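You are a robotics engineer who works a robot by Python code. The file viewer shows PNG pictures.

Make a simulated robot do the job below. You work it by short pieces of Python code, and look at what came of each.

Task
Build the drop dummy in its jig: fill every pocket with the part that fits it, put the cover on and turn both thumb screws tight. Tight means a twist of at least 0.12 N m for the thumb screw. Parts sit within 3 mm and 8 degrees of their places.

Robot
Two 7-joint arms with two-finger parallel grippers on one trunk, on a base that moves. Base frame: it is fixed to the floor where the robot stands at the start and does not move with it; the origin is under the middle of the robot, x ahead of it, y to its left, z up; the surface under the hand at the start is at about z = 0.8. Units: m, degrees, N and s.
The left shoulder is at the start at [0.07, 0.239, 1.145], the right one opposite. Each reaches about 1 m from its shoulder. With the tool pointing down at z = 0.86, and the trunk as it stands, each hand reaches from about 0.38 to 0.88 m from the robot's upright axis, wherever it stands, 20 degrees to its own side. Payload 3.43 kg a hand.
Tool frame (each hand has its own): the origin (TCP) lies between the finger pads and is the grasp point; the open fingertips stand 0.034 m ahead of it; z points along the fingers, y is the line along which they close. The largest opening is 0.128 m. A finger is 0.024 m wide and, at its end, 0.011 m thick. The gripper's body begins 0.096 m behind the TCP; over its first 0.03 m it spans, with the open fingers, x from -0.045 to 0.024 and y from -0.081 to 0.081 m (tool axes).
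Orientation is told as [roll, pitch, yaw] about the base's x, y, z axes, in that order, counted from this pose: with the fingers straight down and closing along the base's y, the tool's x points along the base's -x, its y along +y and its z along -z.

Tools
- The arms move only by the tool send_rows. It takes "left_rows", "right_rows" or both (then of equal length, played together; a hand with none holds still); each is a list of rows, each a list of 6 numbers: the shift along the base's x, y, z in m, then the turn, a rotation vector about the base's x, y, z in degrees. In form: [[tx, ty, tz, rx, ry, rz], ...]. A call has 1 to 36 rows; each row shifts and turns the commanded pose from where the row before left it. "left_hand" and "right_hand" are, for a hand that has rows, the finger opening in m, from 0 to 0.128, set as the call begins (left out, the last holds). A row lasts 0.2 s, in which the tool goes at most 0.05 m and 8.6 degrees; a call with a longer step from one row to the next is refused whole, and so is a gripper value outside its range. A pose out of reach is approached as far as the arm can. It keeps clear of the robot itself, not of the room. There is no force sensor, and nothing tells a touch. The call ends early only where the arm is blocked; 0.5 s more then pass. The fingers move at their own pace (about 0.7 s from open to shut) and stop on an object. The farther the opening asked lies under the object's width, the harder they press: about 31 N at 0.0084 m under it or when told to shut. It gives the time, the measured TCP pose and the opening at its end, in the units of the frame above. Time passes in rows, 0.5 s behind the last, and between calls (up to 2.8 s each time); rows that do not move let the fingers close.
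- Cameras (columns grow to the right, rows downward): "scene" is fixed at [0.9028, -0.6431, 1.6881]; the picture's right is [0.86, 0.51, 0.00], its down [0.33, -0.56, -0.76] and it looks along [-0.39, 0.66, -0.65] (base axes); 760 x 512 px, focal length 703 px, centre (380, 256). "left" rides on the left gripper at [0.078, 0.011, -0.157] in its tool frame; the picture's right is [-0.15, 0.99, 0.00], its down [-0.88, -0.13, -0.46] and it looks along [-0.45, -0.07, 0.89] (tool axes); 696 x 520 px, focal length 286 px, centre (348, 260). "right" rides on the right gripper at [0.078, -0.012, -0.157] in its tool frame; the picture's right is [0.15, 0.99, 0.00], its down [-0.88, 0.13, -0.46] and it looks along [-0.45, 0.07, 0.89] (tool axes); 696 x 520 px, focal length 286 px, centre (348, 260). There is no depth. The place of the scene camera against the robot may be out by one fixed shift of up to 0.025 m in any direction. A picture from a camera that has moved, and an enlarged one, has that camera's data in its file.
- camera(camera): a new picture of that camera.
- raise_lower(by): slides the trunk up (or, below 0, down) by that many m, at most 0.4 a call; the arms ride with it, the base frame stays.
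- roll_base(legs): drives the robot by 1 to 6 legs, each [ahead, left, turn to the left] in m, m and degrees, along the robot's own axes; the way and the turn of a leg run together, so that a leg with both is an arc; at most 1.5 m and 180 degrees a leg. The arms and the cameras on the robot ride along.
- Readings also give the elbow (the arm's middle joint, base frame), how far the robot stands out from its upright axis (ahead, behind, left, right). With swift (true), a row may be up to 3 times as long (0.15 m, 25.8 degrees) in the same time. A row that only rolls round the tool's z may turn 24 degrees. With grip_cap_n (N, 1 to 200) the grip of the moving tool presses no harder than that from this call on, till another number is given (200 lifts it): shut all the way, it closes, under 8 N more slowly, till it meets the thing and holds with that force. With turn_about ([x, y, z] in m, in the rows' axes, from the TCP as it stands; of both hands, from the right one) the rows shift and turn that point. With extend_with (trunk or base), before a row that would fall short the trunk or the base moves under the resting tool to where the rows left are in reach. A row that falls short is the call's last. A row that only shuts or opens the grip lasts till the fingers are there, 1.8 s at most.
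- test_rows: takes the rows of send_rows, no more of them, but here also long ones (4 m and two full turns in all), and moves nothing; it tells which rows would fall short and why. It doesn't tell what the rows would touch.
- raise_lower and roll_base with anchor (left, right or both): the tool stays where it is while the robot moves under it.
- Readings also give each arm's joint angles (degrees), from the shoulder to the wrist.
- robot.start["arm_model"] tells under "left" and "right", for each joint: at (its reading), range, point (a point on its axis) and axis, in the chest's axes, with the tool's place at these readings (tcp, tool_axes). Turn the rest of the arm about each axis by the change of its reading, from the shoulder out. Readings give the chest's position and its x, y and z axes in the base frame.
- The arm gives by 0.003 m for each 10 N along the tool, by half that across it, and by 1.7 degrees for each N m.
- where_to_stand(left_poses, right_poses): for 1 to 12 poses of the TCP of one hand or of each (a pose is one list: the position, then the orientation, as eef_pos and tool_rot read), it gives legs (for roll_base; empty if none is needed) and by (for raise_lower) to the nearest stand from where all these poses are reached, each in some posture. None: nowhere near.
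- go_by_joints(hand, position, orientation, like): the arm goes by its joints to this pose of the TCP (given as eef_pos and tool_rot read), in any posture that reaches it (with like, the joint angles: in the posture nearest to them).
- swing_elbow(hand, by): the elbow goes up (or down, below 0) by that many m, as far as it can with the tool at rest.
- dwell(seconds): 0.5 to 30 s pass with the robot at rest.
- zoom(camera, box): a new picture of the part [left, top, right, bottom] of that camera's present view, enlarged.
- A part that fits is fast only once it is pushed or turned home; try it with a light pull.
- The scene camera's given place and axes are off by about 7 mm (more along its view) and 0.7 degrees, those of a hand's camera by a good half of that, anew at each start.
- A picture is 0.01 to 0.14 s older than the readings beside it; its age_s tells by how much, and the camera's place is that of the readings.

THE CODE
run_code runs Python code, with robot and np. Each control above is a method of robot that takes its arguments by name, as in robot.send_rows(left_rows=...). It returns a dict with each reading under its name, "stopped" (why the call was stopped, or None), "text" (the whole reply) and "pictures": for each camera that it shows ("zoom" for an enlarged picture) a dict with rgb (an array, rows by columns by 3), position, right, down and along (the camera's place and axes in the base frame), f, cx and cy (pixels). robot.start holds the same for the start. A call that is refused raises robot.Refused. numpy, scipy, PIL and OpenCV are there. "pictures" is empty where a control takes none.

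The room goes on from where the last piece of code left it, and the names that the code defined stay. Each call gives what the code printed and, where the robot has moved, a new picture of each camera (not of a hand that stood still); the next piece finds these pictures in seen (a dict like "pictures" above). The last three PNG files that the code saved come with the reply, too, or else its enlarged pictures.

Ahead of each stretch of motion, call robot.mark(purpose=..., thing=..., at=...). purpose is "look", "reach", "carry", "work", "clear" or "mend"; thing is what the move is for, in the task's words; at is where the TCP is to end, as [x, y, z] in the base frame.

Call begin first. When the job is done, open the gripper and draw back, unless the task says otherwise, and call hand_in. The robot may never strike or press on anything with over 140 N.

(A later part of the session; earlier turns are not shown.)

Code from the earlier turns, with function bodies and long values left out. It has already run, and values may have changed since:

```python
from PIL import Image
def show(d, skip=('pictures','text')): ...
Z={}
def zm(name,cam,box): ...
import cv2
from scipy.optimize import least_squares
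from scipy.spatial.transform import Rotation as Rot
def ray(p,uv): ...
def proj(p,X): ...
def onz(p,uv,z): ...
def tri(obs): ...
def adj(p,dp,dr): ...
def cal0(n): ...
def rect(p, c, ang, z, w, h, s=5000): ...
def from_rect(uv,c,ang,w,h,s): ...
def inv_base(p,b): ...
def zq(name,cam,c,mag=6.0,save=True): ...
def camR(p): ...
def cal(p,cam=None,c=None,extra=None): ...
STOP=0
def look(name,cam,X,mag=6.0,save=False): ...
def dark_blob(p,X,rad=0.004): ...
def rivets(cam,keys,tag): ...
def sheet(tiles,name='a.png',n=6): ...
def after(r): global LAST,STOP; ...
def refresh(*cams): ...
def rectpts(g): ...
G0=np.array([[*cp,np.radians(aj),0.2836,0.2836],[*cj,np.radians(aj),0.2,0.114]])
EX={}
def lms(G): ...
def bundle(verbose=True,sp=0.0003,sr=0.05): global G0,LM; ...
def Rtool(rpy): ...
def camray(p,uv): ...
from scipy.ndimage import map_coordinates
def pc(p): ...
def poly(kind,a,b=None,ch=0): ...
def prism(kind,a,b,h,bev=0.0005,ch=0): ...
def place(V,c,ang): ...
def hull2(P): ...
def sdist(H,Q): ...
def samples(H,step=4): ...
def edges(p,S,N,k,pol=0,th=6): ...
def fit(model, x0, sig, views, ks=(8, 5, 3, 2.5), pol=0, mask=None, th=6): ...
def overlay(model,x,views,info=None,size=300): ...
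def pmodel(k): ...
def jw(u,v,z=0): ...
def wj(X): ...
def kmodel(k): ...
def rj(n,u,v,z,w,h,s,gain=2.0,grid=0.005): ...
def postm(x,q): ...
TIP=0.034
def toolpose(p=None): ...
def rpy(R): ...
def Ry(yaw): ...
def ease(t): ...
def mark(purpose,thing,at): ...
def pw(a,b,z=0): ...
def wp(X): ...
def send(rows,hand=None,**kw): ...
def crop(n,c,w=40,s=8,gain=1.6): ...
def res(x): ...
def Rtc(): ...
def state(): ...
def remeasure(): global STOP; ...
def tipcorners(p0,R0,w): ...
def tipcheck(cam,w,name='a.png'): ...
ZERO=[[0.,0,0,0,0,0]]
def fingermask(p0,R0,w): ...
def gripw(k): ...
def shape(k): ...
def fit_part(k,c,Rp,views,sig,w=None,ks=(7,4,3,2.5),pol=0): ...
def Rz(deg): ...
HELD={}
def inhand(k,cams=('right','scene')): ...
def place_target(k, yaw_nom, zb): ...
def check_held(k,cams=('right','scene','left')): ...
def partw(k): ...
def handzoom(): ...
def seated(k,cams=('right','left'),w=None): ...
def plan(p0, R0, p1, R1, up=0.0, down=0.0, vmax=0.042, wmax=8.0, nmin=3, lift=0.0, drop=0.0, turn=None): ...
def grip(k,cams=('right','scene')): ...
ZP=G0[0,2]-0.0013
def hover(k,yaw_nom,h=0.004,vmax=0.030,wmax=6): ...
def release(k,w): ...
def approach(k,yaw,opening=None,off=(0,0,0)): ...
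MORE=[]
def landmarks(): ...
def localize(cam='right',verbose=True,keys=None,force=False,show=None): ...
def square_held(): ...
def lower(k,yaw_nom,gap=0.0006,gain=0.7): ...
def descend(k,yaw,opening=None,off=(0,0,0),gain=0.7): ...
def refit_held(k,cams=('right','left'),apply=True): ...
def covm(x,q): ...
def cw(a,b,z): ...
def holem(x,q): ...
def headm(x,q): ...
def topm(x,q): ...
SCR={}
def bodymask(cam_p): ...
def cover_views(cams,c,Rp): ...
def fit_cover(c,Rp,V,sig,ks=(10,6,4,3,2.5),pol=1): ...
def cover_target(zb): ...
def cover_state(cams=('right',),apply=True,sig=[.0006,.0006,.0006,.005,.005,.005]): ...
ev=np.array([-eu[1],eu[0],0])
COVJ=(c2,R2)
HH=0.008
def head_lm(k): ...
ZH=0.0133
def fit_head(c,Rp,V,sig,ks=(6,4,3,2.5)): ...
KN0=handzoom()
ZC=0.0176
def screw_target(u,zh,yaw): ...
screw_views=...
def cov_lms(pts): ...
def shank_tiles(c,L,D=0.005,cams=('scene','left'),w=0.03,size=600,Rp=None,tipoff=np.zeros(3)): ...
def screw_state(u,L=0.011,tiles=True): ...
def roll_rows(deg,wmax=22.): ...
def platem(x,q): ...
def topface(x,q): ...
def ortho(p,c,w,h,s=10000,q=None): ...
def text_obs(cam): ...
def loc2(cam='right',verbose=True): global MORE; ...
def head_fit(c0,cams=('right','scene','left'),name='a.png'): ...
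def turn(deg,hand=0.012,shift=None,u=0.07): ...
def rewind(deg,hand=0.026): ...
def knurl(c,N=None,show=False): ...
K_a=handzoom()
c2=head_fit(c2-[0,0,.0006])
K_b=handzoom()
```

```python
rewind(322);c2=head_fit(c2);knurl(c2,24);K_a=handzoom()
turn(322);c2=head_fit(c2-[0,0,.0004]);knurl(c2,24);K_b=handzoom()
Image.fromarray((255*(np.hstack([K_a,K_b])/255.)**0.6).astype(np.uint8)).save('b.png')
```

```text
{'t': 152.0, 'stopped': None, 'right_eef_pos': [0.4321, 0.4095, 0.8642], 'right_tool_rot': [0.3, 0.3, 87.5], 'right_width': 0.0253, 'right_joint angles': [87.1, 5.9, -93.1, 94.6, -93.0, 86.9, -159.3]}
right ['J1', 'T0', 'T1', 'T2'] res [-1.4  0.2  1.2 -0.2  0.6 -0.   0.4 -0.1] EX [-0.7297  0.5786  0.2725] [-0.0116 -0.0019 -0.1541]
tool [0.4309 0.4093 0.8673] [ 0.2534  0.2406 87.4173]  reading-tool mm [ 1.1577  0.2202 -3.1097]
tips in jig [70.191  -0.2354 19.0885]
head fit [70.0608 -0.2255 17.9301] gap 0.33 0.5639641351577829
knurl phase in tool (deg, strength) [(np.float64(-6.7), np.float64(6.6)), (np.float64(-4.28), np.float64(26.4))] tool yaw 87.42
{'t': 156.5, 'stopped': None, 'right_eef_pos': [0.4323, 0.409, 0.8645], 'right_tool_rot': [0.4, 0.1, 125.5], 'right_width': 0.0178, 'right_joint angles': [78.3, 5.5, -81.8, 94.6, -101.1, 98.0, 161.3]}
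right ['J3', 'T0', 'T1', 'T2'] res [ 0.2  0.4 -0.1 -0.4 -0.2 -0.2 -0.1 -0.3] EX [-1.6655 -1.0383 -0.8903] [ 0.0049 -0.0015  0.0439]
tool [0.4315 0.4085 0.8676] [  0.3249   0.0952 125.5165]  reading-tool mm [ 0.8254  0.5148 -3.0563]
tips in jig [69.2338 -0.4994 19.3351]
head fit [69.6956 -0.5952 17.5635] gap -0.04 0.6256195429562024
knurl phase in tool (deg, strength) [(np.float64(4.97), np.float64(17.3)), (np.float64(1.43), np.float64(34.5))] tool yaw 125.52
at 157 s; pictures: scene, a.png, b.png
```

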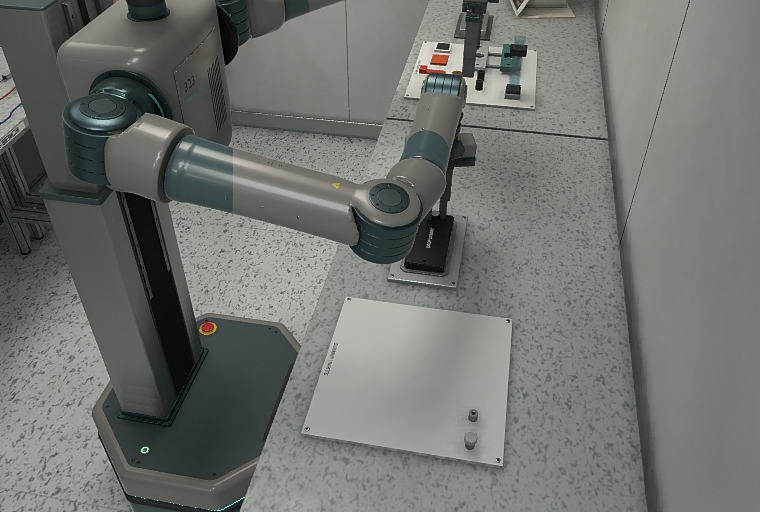

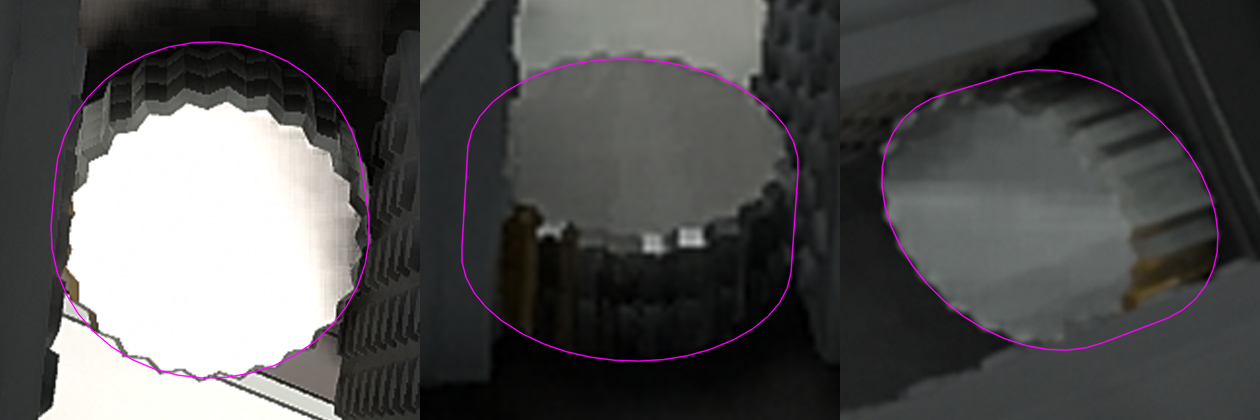

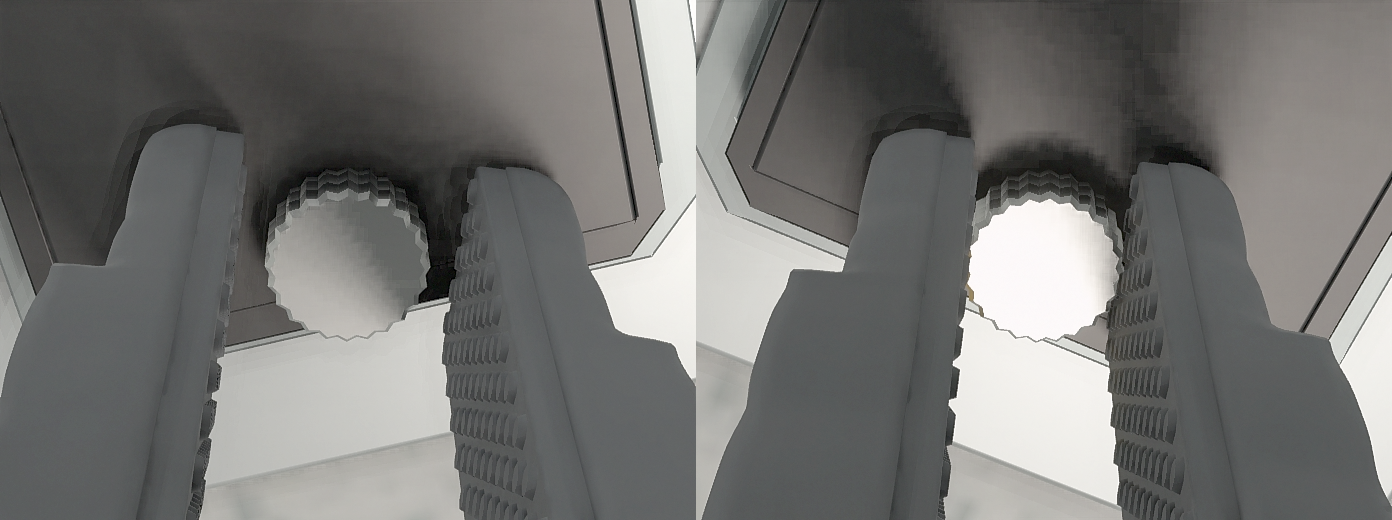

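```python
def world_phase(c):
    # knurl phase against the jig, from the fixed scene camera and from the hand camera
    r=knurl(c,24);return r
S_a=look('s_ka','scene',c2+[0,0,.005])
rows=ZERO+[[0,0,0,0,0,-3.]]*3+ZERO
t=robot.test_rows(right_rows=rows)['text'];print(t)
if 'every row' in t:
    send(rows,hand=0.0);loc2();loc2('left',False);p0,R0=state();c2=head_fit(c2);knurl(c2,24);K_c=handzoom()
    S_b=look('s_kb','scene',c2+[0,0,.005])
    Image.fromarray((255*(np.hstack([K_b,K_c])/255.)**0.6).astype(np.uint8)).save('b.png')
```

```text
every row is in reach
{'t': 158.0, 'stopped': None, 'right_eef_pos': [0.4329, 0.4106, 0.8639], 'right_tool_rot': [0.5, 0.4, 116.4], 'right_width': 0.0172, 'right_joint angles': [77.9, 5.2, -81.3, 94.4, -101.5, 98.6, 170.4]}
right ['J3', 'T0', 'T1', 'T2'] res [ 0.1  0.1  0.2 -0.1 -0.  -0.  -0.2 -0.1] EX [-1.1342 -1.6684  0.6067] [-0.0041  0.0024  0.0046]
tool [0.4308 0.4098 0.8676] [  0.3364   0.1431 116.4657]  reading-tool mm [ 2.1056  0.7856 -3.6916]
head fit [69.8752 -0.5318 17.317 ] gap -0.28 0.6520334601504361
knurl phase in tool (deg, strength) [(np.float64(-0.95), np.float64(1.4)), (np.float64(-4.57), np.float64(27.0))] tool yaw 116.47
at 158 s; pictures: scene, right, a.png, b.png
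```

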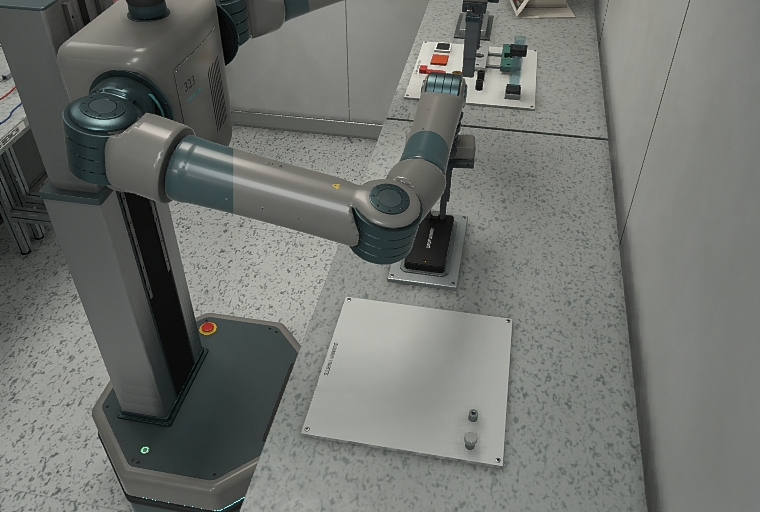

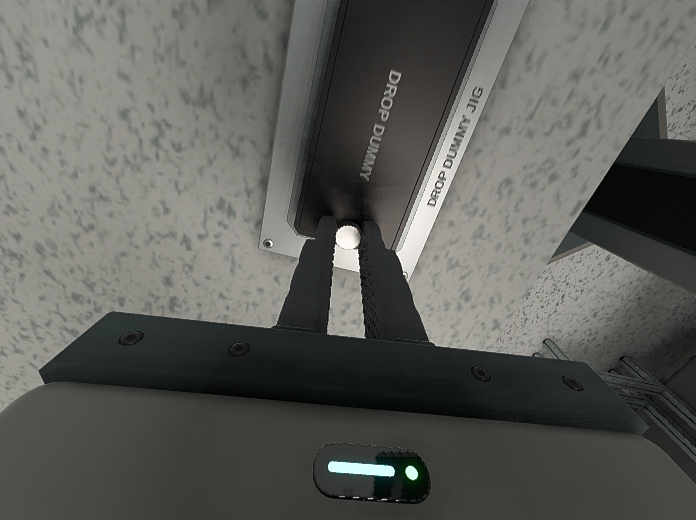

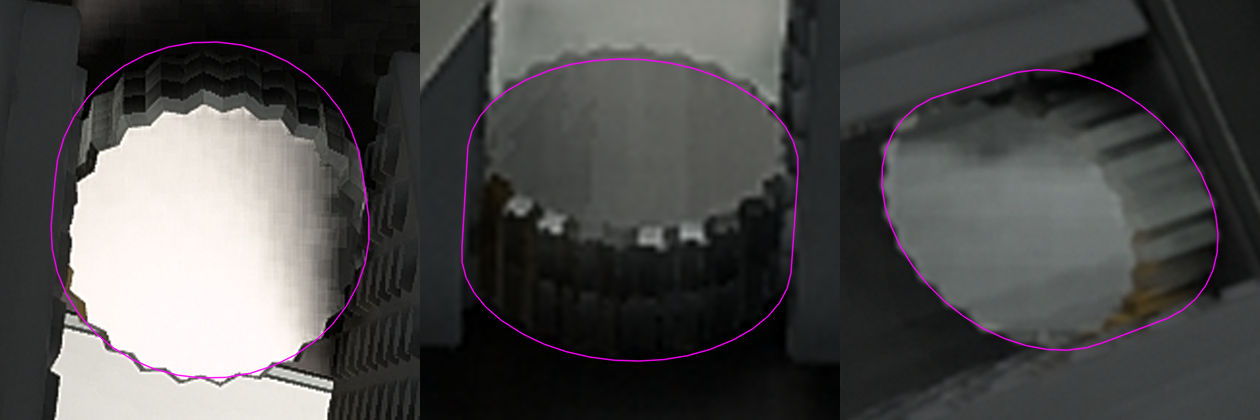

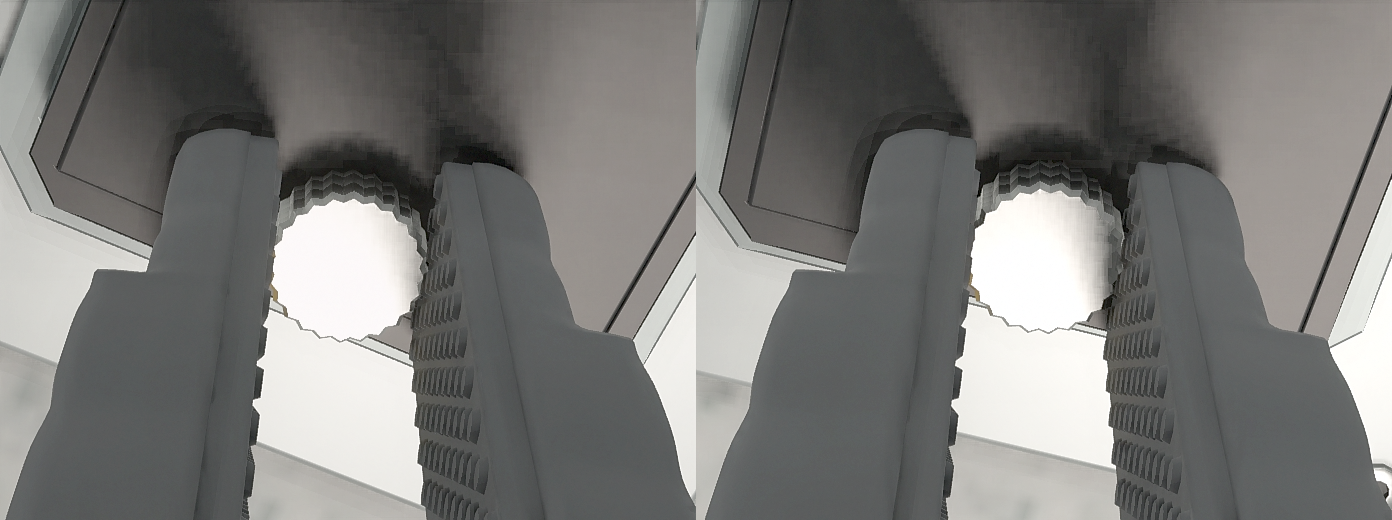

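```python
p0,R0=toolpose();mark('clear','first thumb screw',p0)
send(ZERO,hand=0.030);loc2();loc2('left',False);p0,R0=state();H1=head_fit(c2,name='c.png');knurl(H1,24)
def yawturn(R0,yaw1,dyaw):
    # turn of dyaw about the vertical, plus the small levelling
    y0=rpy(R0)[2];lev=Rot.from_matrix(Ry(y0)@R0.T).as_rotvec(degrees=True);return np.array([0,0,dyaw]),lev
sc=np.r_[SCR['s2'][:2],ZP+ZH];YP=-65.
p1=sc+[0,0,HH+0.010+TIP];dy=(YP-rpy(R0)[2])%360;print(dy)
rows=plan(p0,R0,p1,Ry(YP),up=0.04,down=0.05,lift=0.016,drop=0.004,turn=[0,0,dy],wmax=8.4)
lev=yawturn(R0,YP,dy)[1]*0.6
rows[0][3]+=float(lev[0]);rows[0][4]+=float(lev[1])
t=robot.test_rows(right_rows=rows)['text'];print(t,len(rows))
if 'every row' in t:
    mark('reach','second thumb screw',sc+[0,0,HH-0.007+TIP])
    send(rows);MORE[:]=[head_lm('s2')];localize(force=True,show='b.png');p,R=state();print('err',(p-p1)*1000)
```

```text
{'t': 158.6, 'stopped': None, 'right_eef_pos': [0.4334, 0.4102, 0.8639], 'right_tool_rot': [0.5, 0.4, 116.3], 'right_width': 0.03, 'right_joint angles': [77.9, 5.2, -81.3, 94.4, -101.4, 98.6, 170.4]}
right ['J3', 'T0', 'T1', 'T2'] res [-0.3 -0.5  0.5  0.5  0.1  0.3 -0.   0.2] EX [-1.1656 -1.5729  0.5885] [-0.0152  0.009  -0.0649]
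tool [0.4313 0.4095 0.8675] [  0.4105   0.1872 116.2992]  reading-tool mm [ 2.0797  0.6529 -3.6301]
head fit [69.9039 -0.4824 17.2904] gap -0.31 0.580282653664582
knurl phase in tool (deg, strength) [(np.float64(-1.59), np.float64(1.6)), (np.float64(-4.39), np.float64(27.6))] tool yaw 116.30
178.70084277812123
every row is in reach 25
{'t': 164.6, 'stopped': None, 'right_eef_pos': [0.7147, -0.0366, 0.8718], 'right_tool_rot': [-0.1, 0.1, -65.2], 'right_width': 0.03, 'right_joint angles': [80.0, 53.7, -79.3, 83.5, -96.1, 91.8, -66.1]}
right rivets ['B'] max px 0.18 ['s2'] edge med 0.84 EX [ 0.1497  0.2011 -0.3003] [ 0.0083 -0.0138 -0.132 ]
tool [ 0.7145 -0.0379  0.8753] [ -0.2763   0.0832 -65.4777]  reading-tool mm [ 0.1682  1.2913 -3.5455]
err [ 0.8012 -0.1233 -0.8741]
at 165 s; pictures: scene, right, c.png, b.png
```

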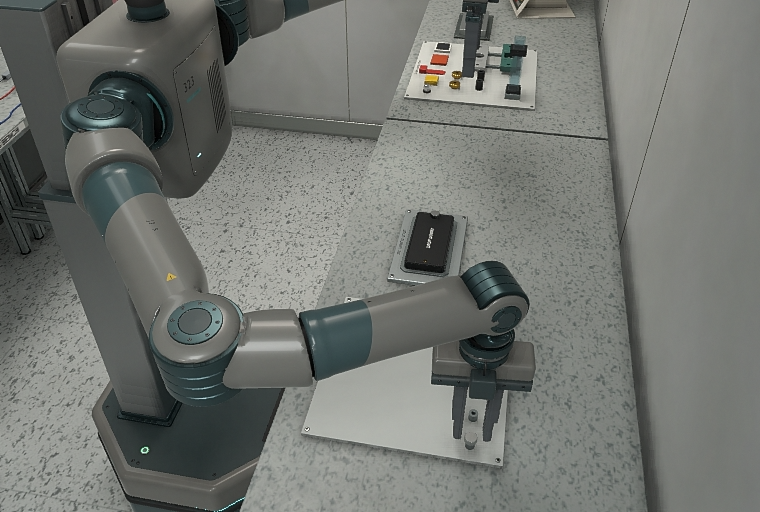

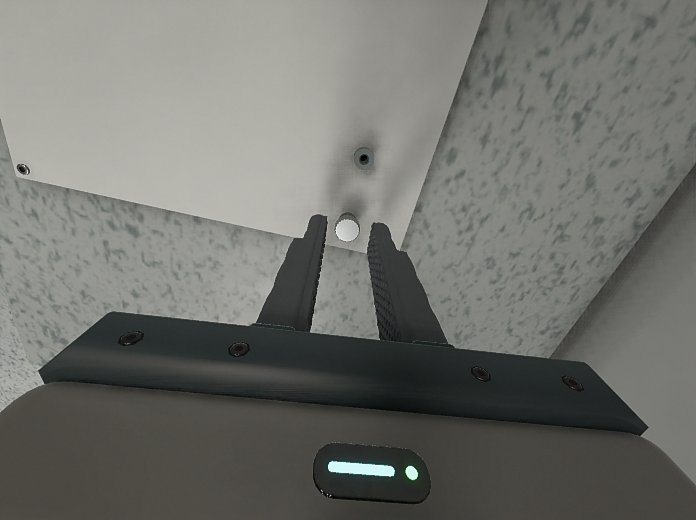

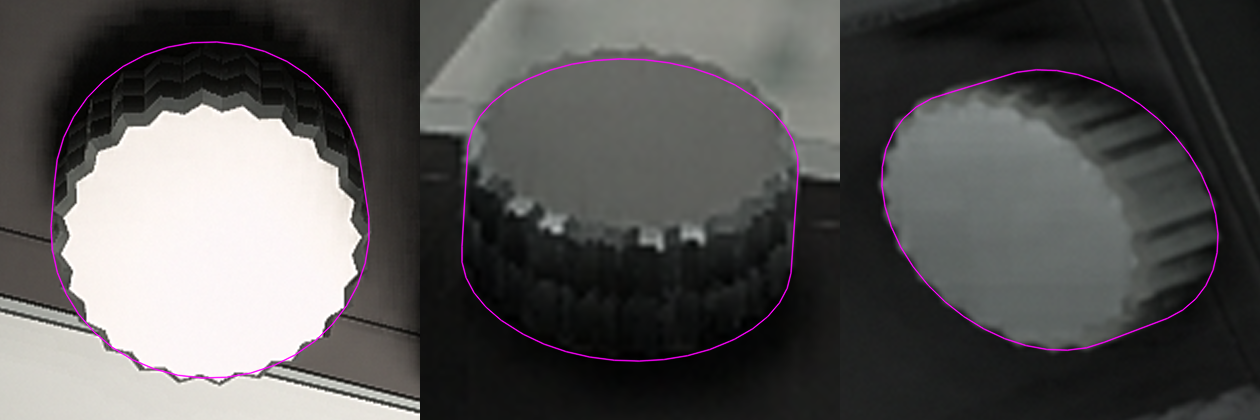

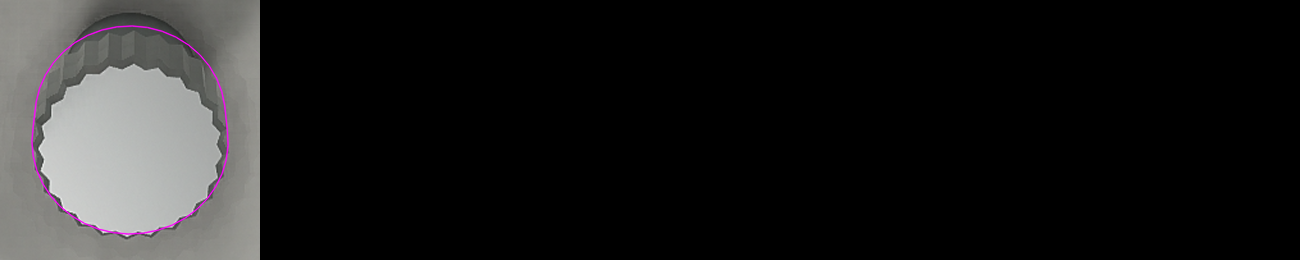

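```python
sheet(tipcheck('scene',0.030)[2:]+tipcheck('right',0.030)[:2],'a.png',4)
loc2('left')
V=[look('s_cv','scene',jw(0,0,.01)),look('l_cvA','left',jw(.04,0,.01)),look('l_cvB','left',jw(-.04,0,.01))]
cc2,R2,x,info,t=fit_cover(*COVJ,V,[.001,.001,.0002,.0005,.0005,.01],ks=(6,4,3,2.5));print('cover',wj(cc2)*1000,Rot.from_matrix(Rz(-np.degrees(G0[1,3]))@R2).as_rotvec(degrees=True),info['med'])
print('holes',wj(cc2+R2@[.07,0,.015])*1000,wj(cc2+R2@[-.07,0,.015])*1000)
Image.fromarray((255*(V[0]['rgb']/255.)**0.7).astype(np.uint8)).save('b.png')
Image.fromarray(np.hstack([rj(p,-.07,0,z,.014,.014,30000,gain=2.5,grid=0.002) for p,z in((V[0],.0176),(V[2],.0176),(V[0],.0146),(V[2],.0146))])).save('c.png')
```

```text
left ['C', 'J1', 'J2', 'J3', 'J4', 'T0', 'T1', 'T2'] res [-0.8  0.6  0.5  0.1  0.1  0.7 -0.1 -1.3  0.1 -0.3  0.1  0.   0.1  0.   0.2 -0. ] EX [-1.1597  0.7083  0.2555] [-0.0455 -0.0698 -0.0054]
cover [ 0.4941 -0.0699  2.4864] [ 0.0321  0.0083 -0.384 ] 0.26509697446473424
holes [70.4946 -0.5474 17.4761] [-69.5022   0.3908  17.4968]
at 165 s; pictures: a.png, b.png, c.png
```

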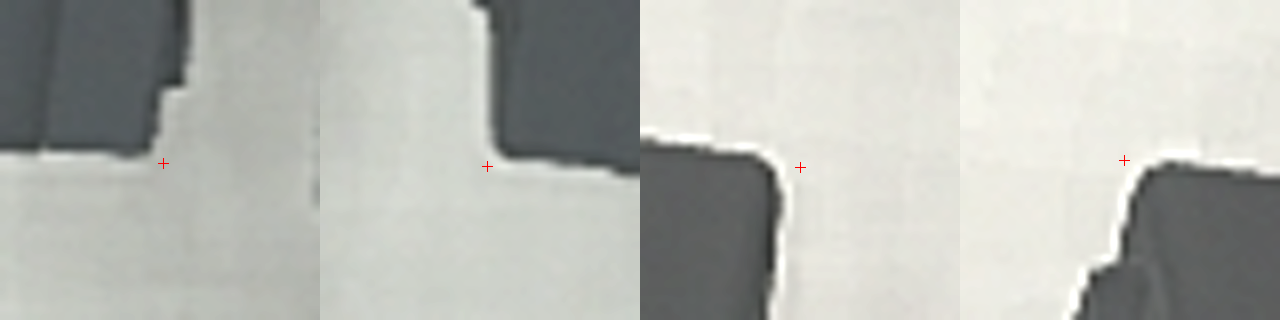

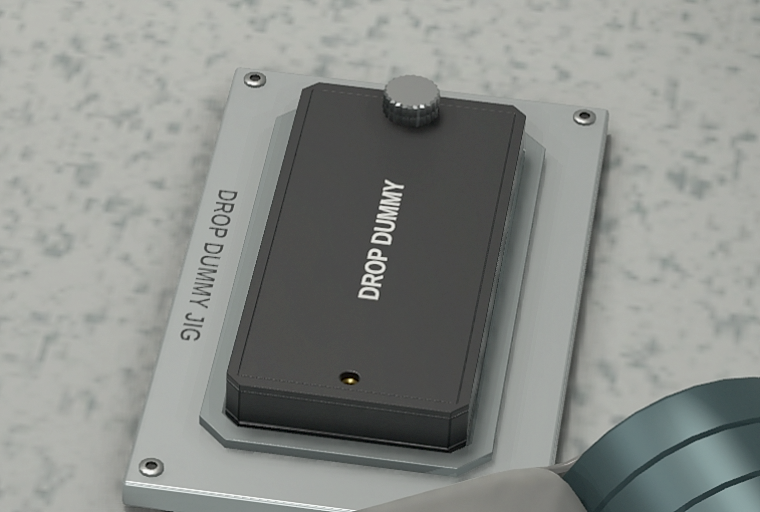

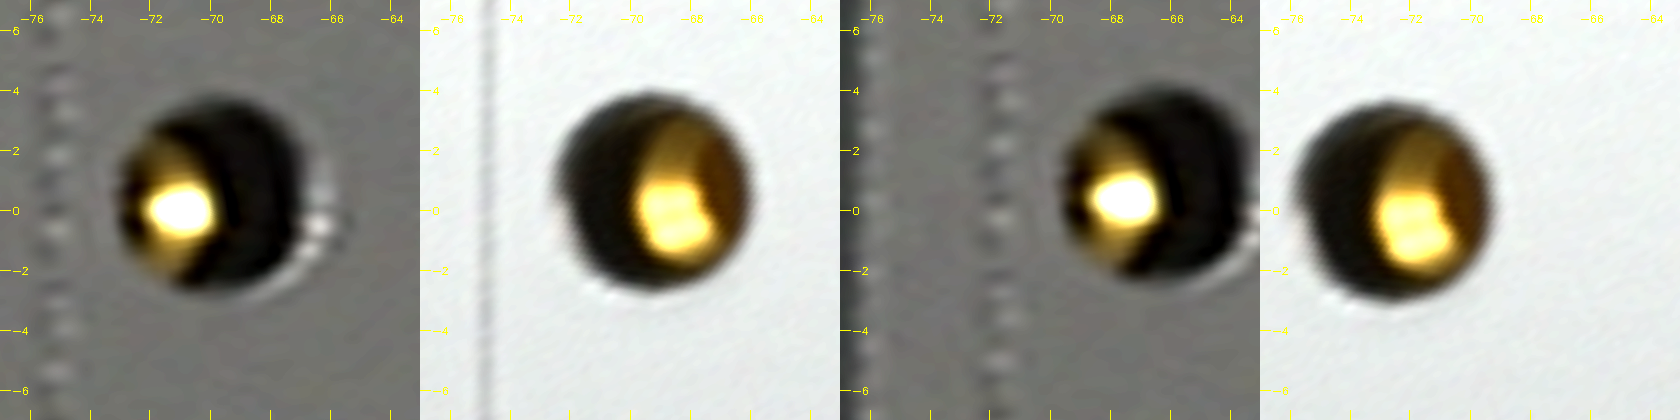

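```python
HOLE2=(-0.0697,0.00045)
p0,R0=toolpose();p1=np.r_[SCR['s2'][:2],ZP+ZH+0.0005+TIP];pa=p1.copy();pa[:2]=p0[:2]+0.7*(p1-p0)[:2]
send(plan(p0,R0,pa,Ry(YP),vmax=0.011));MORE[:]=[head_lm('s2')];localize(force=True,show='b.png');p,R=state();print('err',(p-p1)*1000)
sheet(tipcheck('scene',0.0304)[2:]+tipcheck('right',0.0304)[:2],'a.png',4)
```

```text
{'t': 165.7, 'stopped': None, 'right_eef_pos': [0.7144, -0.0355, 0.8558], 'right_tool_rot': [0.3, -0.3, -64.5], 'right_width': 0.03, 'right_joint angles': [78.6, 53.8, -79.7, 84.1, -97.3, 90.0, -66.5]}
right rivets [] max px -1.00 ['s2'] edge med 0.79 EX [-2.9415  2.8904 11.2756] [ 0.0012  0.0015 -0.0002]
tool [ 0.7105 -0.0333  0.8704] [  0.2621  -0.3244 -64.5104]  reading-tool mm [  3.9043  -2.2451 -14.5784]
err [-3.2349  4.5131 11.6587]
at 166 s; pictures: scene, right, b.png, a.png
```

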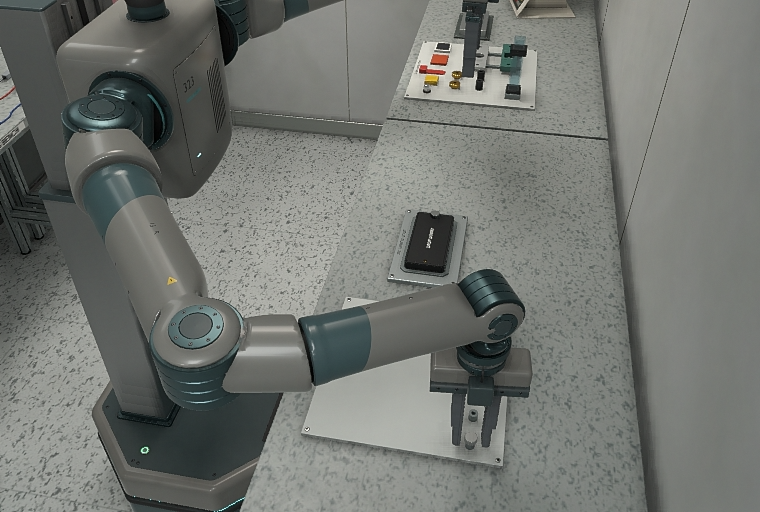

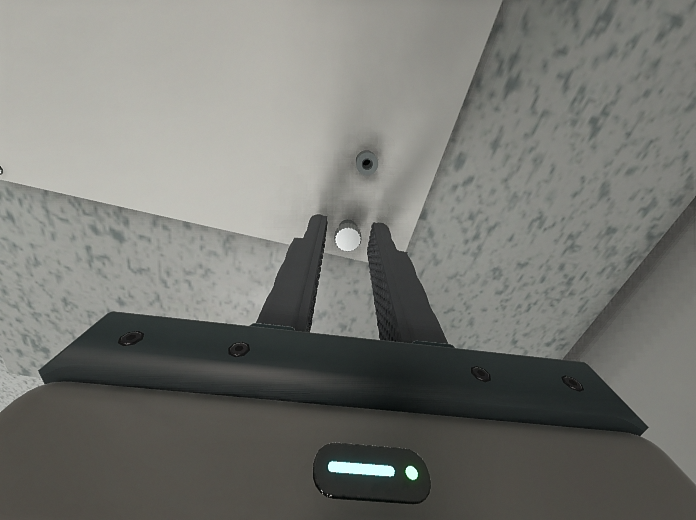

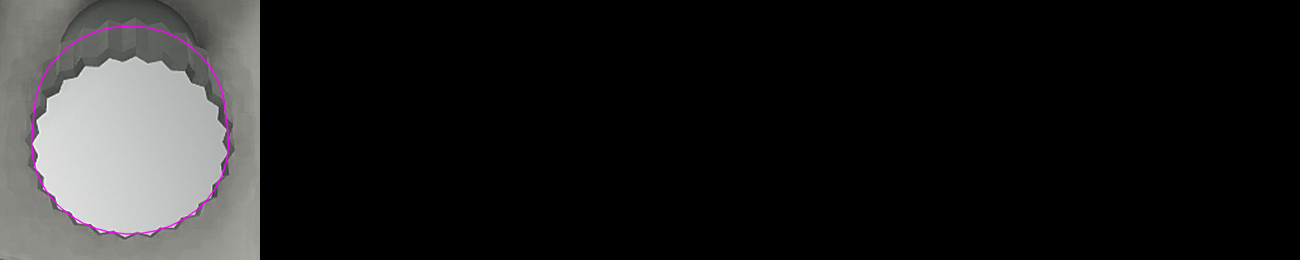

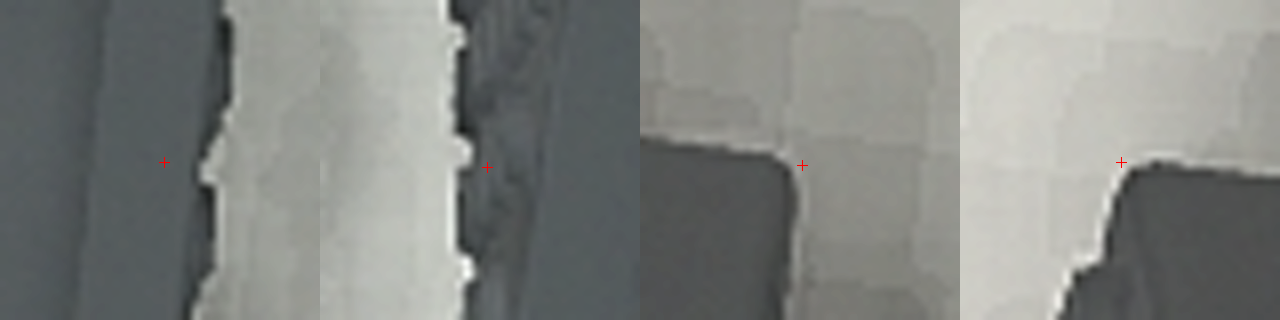

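```python
def loc_by_scene_tips(w,c,guess=None):
    # corners of the two fingertips in the scene camera + direction to the head in the hand camera
    EX[('right',STOP)]=np.zeros(6);p0,R0=toolpose()
    p=look('s_tp','scene',p0+R0[:,2]*TIP);return p,proj(pc(p),tipcorners(p0,R0,w))[2:]
p,uv=loc_by_scene_tips(0.0304,None);print(uv)
x0,y0=int(uv[:,0].mean())-100,int(uv[:,1].mean())-60
im=cv2.resize(p['rgb'][y0:y0+120,x0:x0+200],None,fx=6,fy=6,interpolation=cv2.INTER_CUBIC)
for a in uv: cv2.drawMarker(im,tuple(int(v) for v in (a-[x0,y0])*6),(255,0,0),0,10,1)
Image.fromarray(im).save('a.png');print(x0,y0);state()
```

```text
[[314.759  291.346 ]
 [447.4227 300.1114]]
281 235
tool [ 0.7134 -0.0361  0.8591] [  0.2629  -0.3261 -64.5102]  reading-tool mm [ 0.9587  0.6483 -3.3052]
at 166 s; pictures: a.png
```

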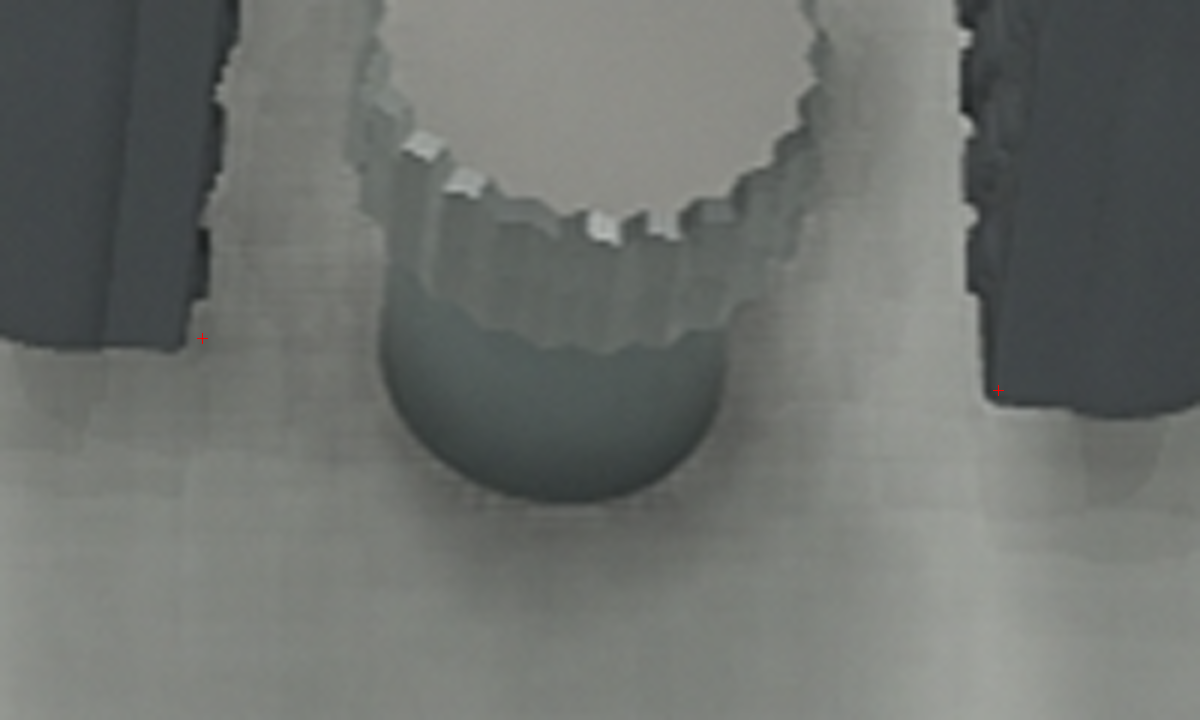

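```python
def top_centre(p,c):
    # centre of the head's flat top, by a circle fit to its toothed edge
    def m(x,q):
        t=np.linspace(0,2*np.pi,40,endpoint=False);return [[hull2(proj(q,c+[x[0],x[1],HH]+x[2]*np.c_[np.cos(t),np.sin(t),0*t]))]]
    g=cv2.GaussianBlur(p['rgb'].astype(np.float32).mean(2),(0,0),1);uv=proj(pc(p),c+[0,0,HH]);x,y=int(uv[0]),int(uv[1])
    gy,gx=np.gradient(g);m_=(np.hypot(gx,gy)<2.5).astype(np.uint8);n,lab=cv2.connectedComponents(m_,connectivity=4);mask=lab==lab[y,x]
    ys,xs=np.nonzero(mask);X=np.array([onz(pc(p),(a+.5,b+.5),c[2]+HH) for a,b in zip(xs[::7],ys[::7])]);print('top px',mask.sum(),'r',np.sqrt(2*((X-X.mean(0))**2).sum(1).mean()))
    return proj(pc(p),X.mean(0))
c=np.r_[SCR['s2'][:2],ZP+ZH];ph=look('r_s2top','right',c+[0,0,.006]);uvt=top_centre(ph,c)
ps=Z['s_tp'];obs=np.array([[311.7,293.8],[445.5,302.3]])
def res(d):
    EX[('right',STOP)]=np.r_[d[:3]*1e-3,0,0,0];p0,R0=toolpose()
    return np.r_[(proj(pc(ps),tipcorners(p0,R0,0.0306))[2:]-obs).ravel(),(proj(pc(ph),c+[0,0,HH])-uvt)/2]
s=least_squares(res,np.zeros(3));res(s.x);print(s.x,s.fun);p0,R0=state();print('head in tool',R0.T@(c-p0)*1000)
```

```text
top px 15019 r 0.008281684427151157
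[-0.2284 -0.9738  0.1125] [ 0.074  -0.1665 -0.145   0.1645 -0.0677 -0.0158]
tool [ 0.7132 -0.0371  0.8592] [  0.2629  -0.3261 -64.5102]  reading-tool mm [ 1.1871  1.6222 -3.4177]
head in tool [-0.6065  0.0287 35.0026]
at 166 s; pictures: 1355_zoom.png
```

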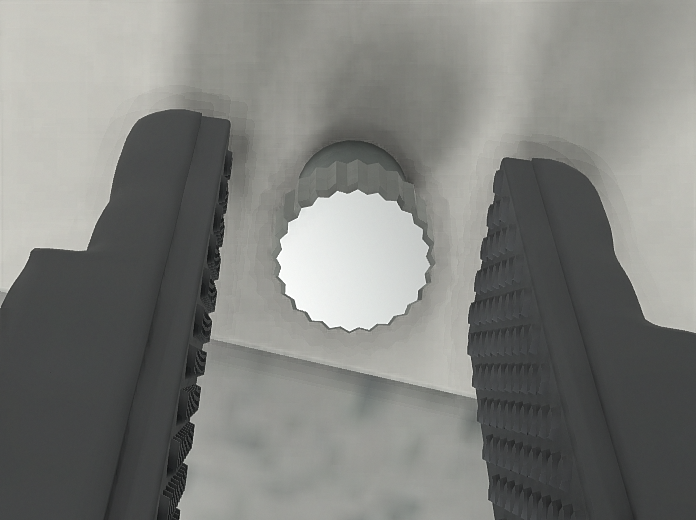

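```python
send(ZERO,hand=0.012);EX[('right',STOP)]=np.zeros(6);p0,R0=state()
K2=handzoom()
Image.fromarray(np.hstack([KN0,K2])).save('b.png')
p,uv=loc_by_scene_tips(0.0177,None);print(uv)
x0,y0=int(uv[:,0].mean())-100,int(uv[:,1].mean())-90
im=cv2.resize(p['rgb'][y0:y0+140,x0:x0+200],None,fx=6,fy=6,interpolation=cv2.INTER_CUBIC)
for a in uv: cv2.drawMarker(im,tuple(int(v) for v in (a-[x0,y0])*6),(255,0,0),0,10,1)
Image.fromarray(im).save('a.png');print(x0,y0)
```

```text
{'t': 166.4, 'stopped': None, 'right_eef_pos': [0.7145, -0.0359, 0.8555], 'right_tool_rot': [0.2, -0.3, -64.5], 'right_width': 0.0178, 'right_joint angles': [78.6, 53.7, -79.7, 83.9, -97.3, 90.1, -66.6]}
tool [ 0.7136 -0.0365  0.8589] [  0.1905  -0.3148 -64.5085]  reading-tool mm [ 0.9428  0.6027 -3.3749]
[[340.9397 294.9094]
 [420.2868 300.2119]]
280 207
at 166 s; pictures: scene, right, b.png, a.png
```

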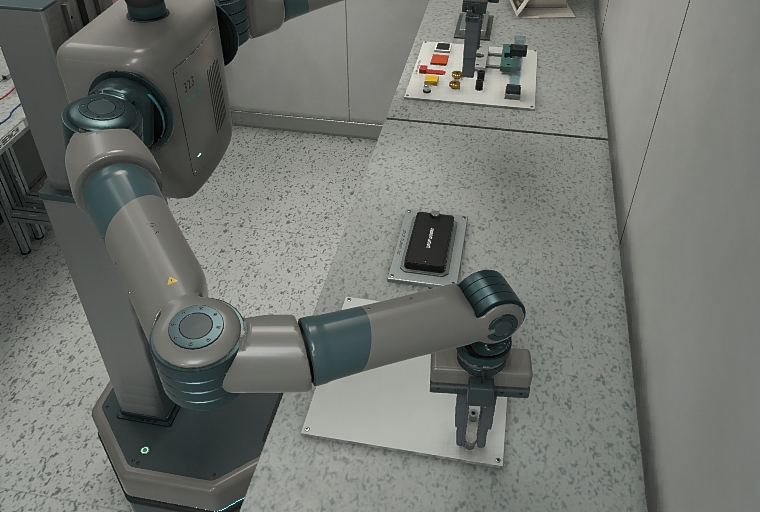

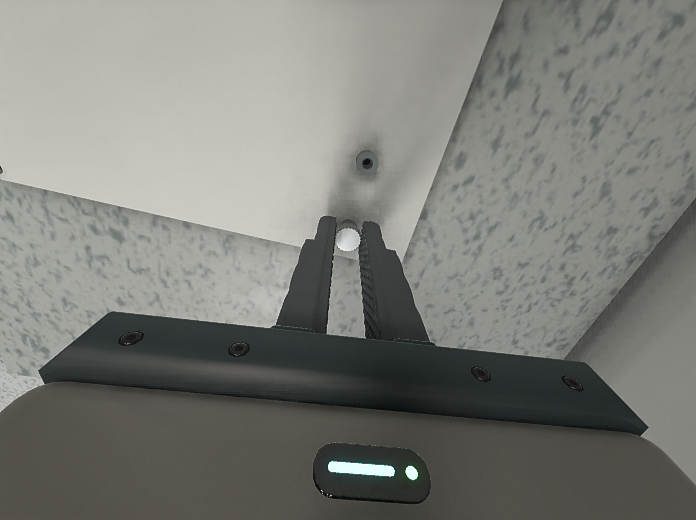

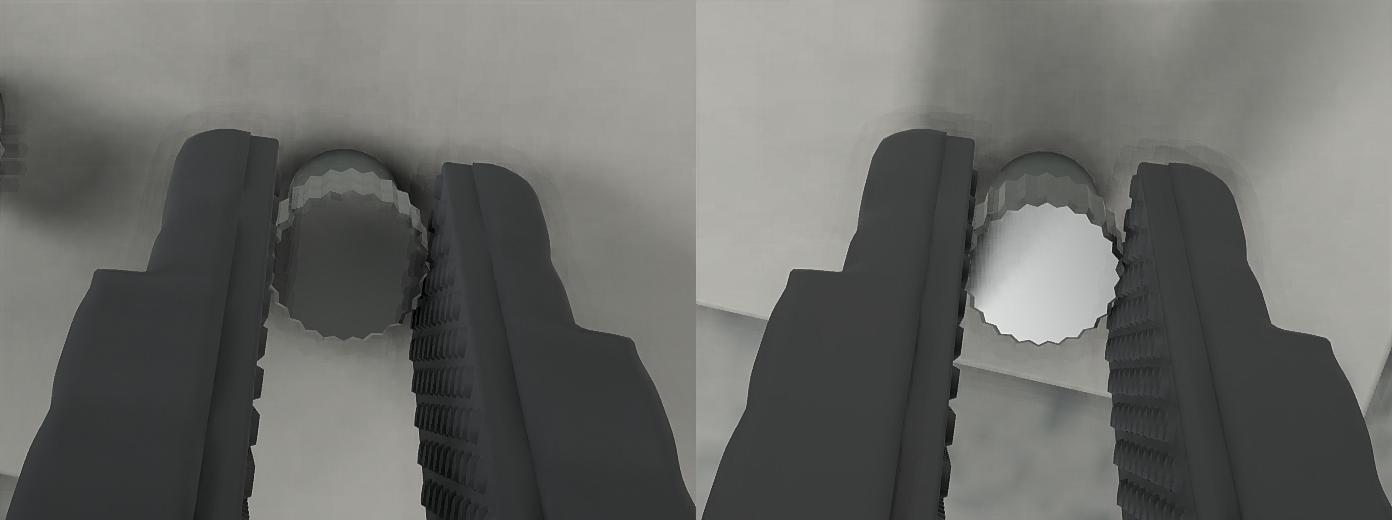

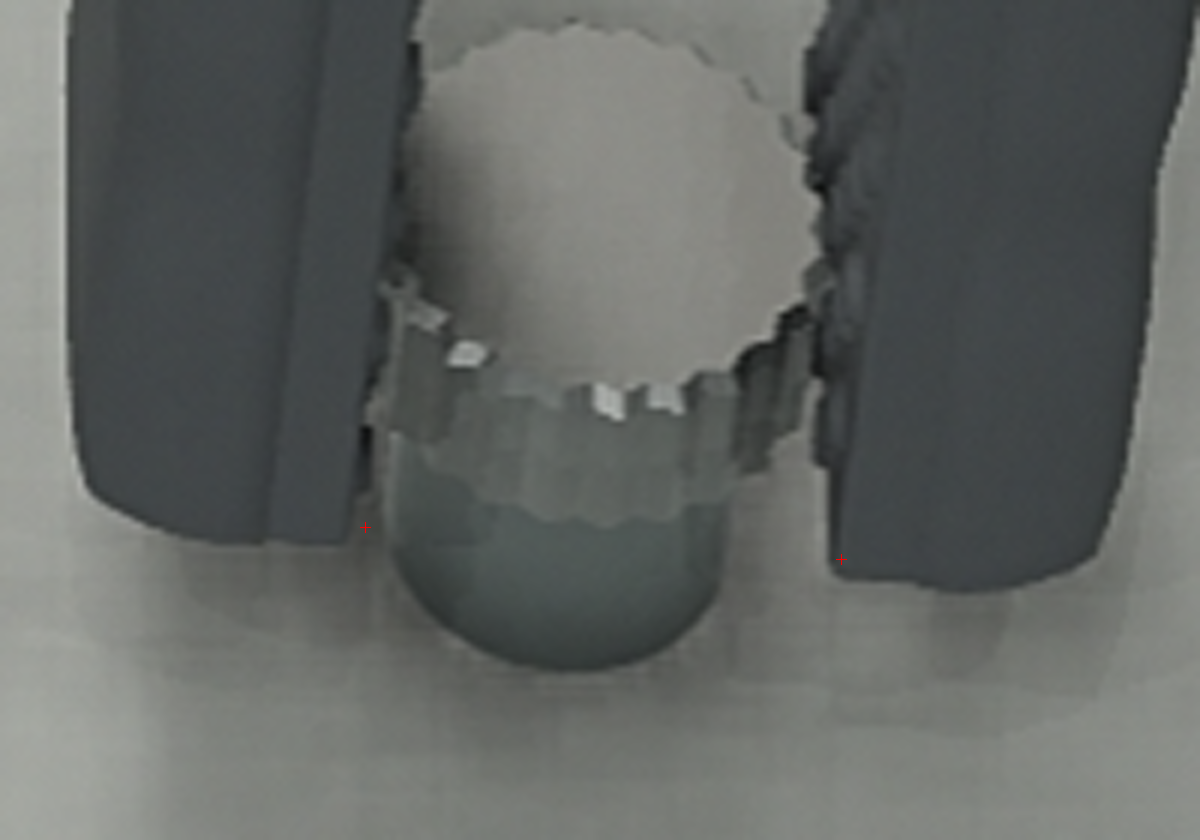

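```python
p0,R0=toolpose();p0=p0+[-0.0002,-0.001,0.0001]
HELD.update(k='s2',t=np.array([-0.00055,-0.00005,0.0347]),R=np.diag([-1.,1,-1]))
def screw_target(uv,zh,yaw):
    R=Ry(yaw);return jw(uv[0],uv[1],zh)-R@HELD['t'],R
p1,R1=screw_target(HOLE2,ZC+0.0155,84.)
dy=84-rpy(R0)[2]
rows=plan(p0,R0,p1,R1,up=0.025,down=0.03,lift=0.02,drop=0.004,vmax=0.03,wmax=8,turn=[0,0,dy])
lev=yawturn(R0,0,0)[1]*0.6;rows[2][3]+=float(lev[0]);rows[2][4]+=float(lev[1])
t=robot.test_rows(right_rows=rows)['text'];print(t,len(rows))
if 'every row' in t:
    mark('carry','second thumb screw',screw_target(HOLE2,ZC+0.003,84.)[0])
    send(rows);loc2();loc2('left',False);p0,R0=state();print('err',(p0-p1)*1000)
    c=p0+R0@HELD['t'];print('head in jig',wj(c)*1000)
    t,V=screw_views(c,w=0.045,L=0.011);sheet(t,'a.png',3)
    K3=handzoom();Image.fromarray(np.hstack([K2,K3])).save('b.png')
```

```text
every row is in reach 22
{'t': 172.0, 'stopped': None, 'right_eef_pos': [0.4777, 0.2776, 0.8786], 'right_tool_rot': [0.5, -0.1, 83.8], 'right_width': 0.0178, 'right_joint angles': [83.1, 24.6, -85.2, 109.3, -95.2, 93.6, -160.2]}
right ['C', 'J2', 'J4', 'T0', 'T1', 'T2'] res [ 0.1 -0.3  0.3  0.4 -0.4  0.1  0.2  0.  -0.1 -0.2 -0.1 -0.4] EX [-0.6228 -0.2816  0.0609] [-0.0067  0.0059 -0.0419]
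tool [0.4769 0.2765 0.8825] [ 0.2886 -0.1638 83.8038]  reading-tool mm [ 0.8408  1.1327 -3.8507]
err [0.7034 0.1594 0.4288]
head in jig [-69.6178  -0.153   33.5307]
at 172 s; pictures: scene, right, a.png, b.png
```

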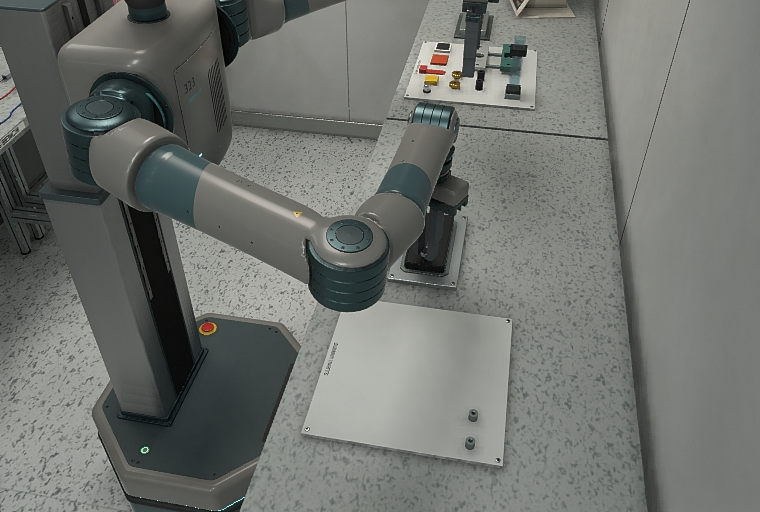

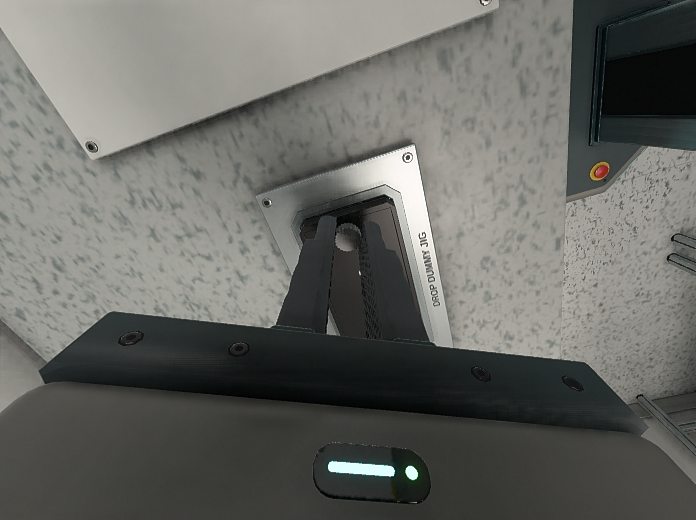

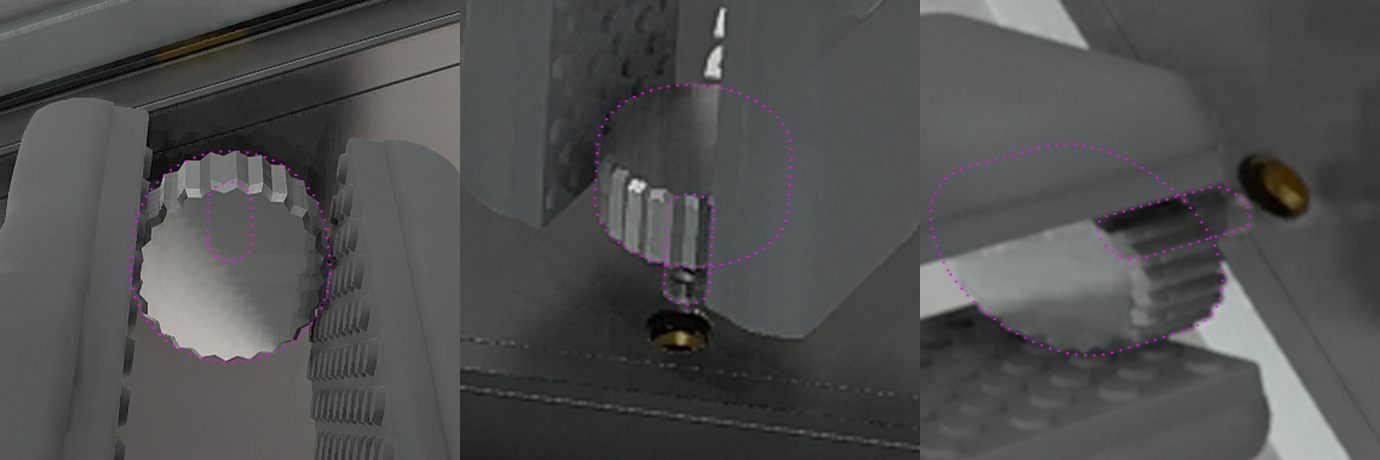

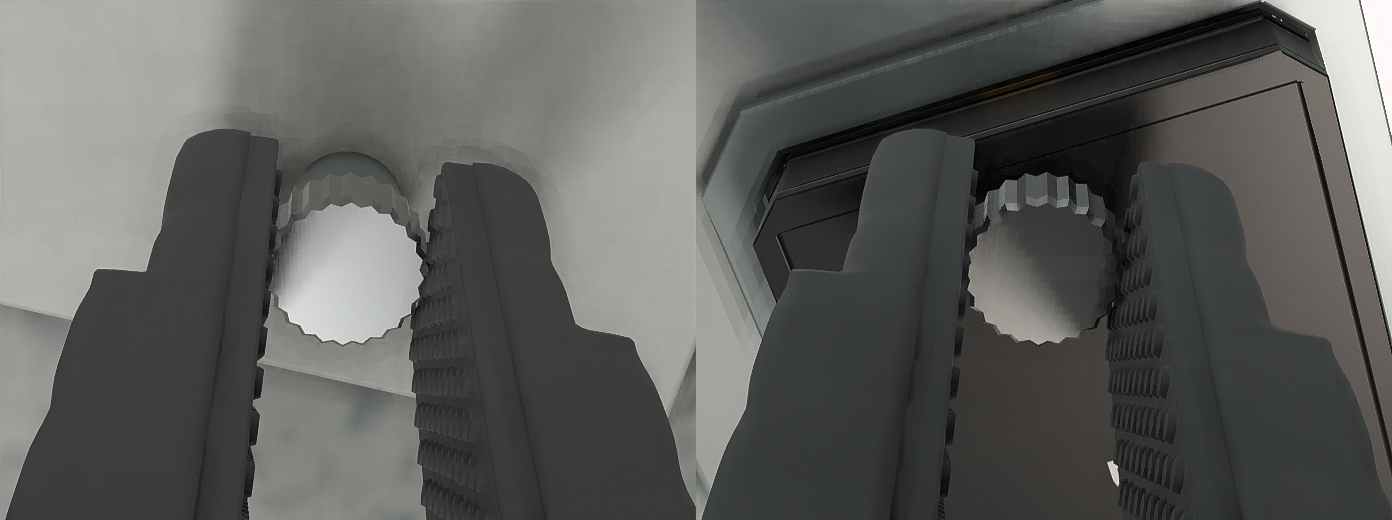

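```python
p0,R0=toolpose();c=p0+R0@HELD['t'];d=jw(*HOLE2,0.0225)-c;print(d*1000);CMDZ=0.0225
rows=[[float(x) for x in [*(0.8*d[:2]*f),d[2]*g,0,0,0]] for f,g in((.7,.08),(.3,.17),(0,.2),(0,.2),(0,.2),(0,.15))]
send(rows);loc2();loc2('left',False);p0,R0=state();c=p0+R0@HELD['t'];print('head in jig',wj(c)*1000)
t,V=screw_views(c,w=0.045);sheet(t,'a.png',3)
```

```text
[ -0.5422  -0.2765 -11.0307]
{'t': 173.6, 'stopped': None, 'right_eef_pos': [0.4778, 0.2782, 0.8675], 'right_tool_rot': [0.5, -0.1, 83.8], 'right_width': 0.0178, 'right_joint angles': [82.2, 24.6, -85.8, 109.2, -96.3, 92.9, -160.2]}
right ['C', 'J2', 'J4', 'T0', 'T1'] res [ 0.4 -0.2  0.  -0.1 -0.9  0.2  0.4  0.2  0.5  0.1] EX [-1.4824 -0.7466  0.823 ] [ 0.0117  0.0512 -0.0026]
tool [0.476  0.2761 0.8714] [ 0.2592 -0.0653 83.7852]  reading-tool mm [ 1.8259  2.0642 -3.8729]
head in jig [-69.7004   0.8012  22.4518]
at 174 s; pictures: scene, right, a.png
```

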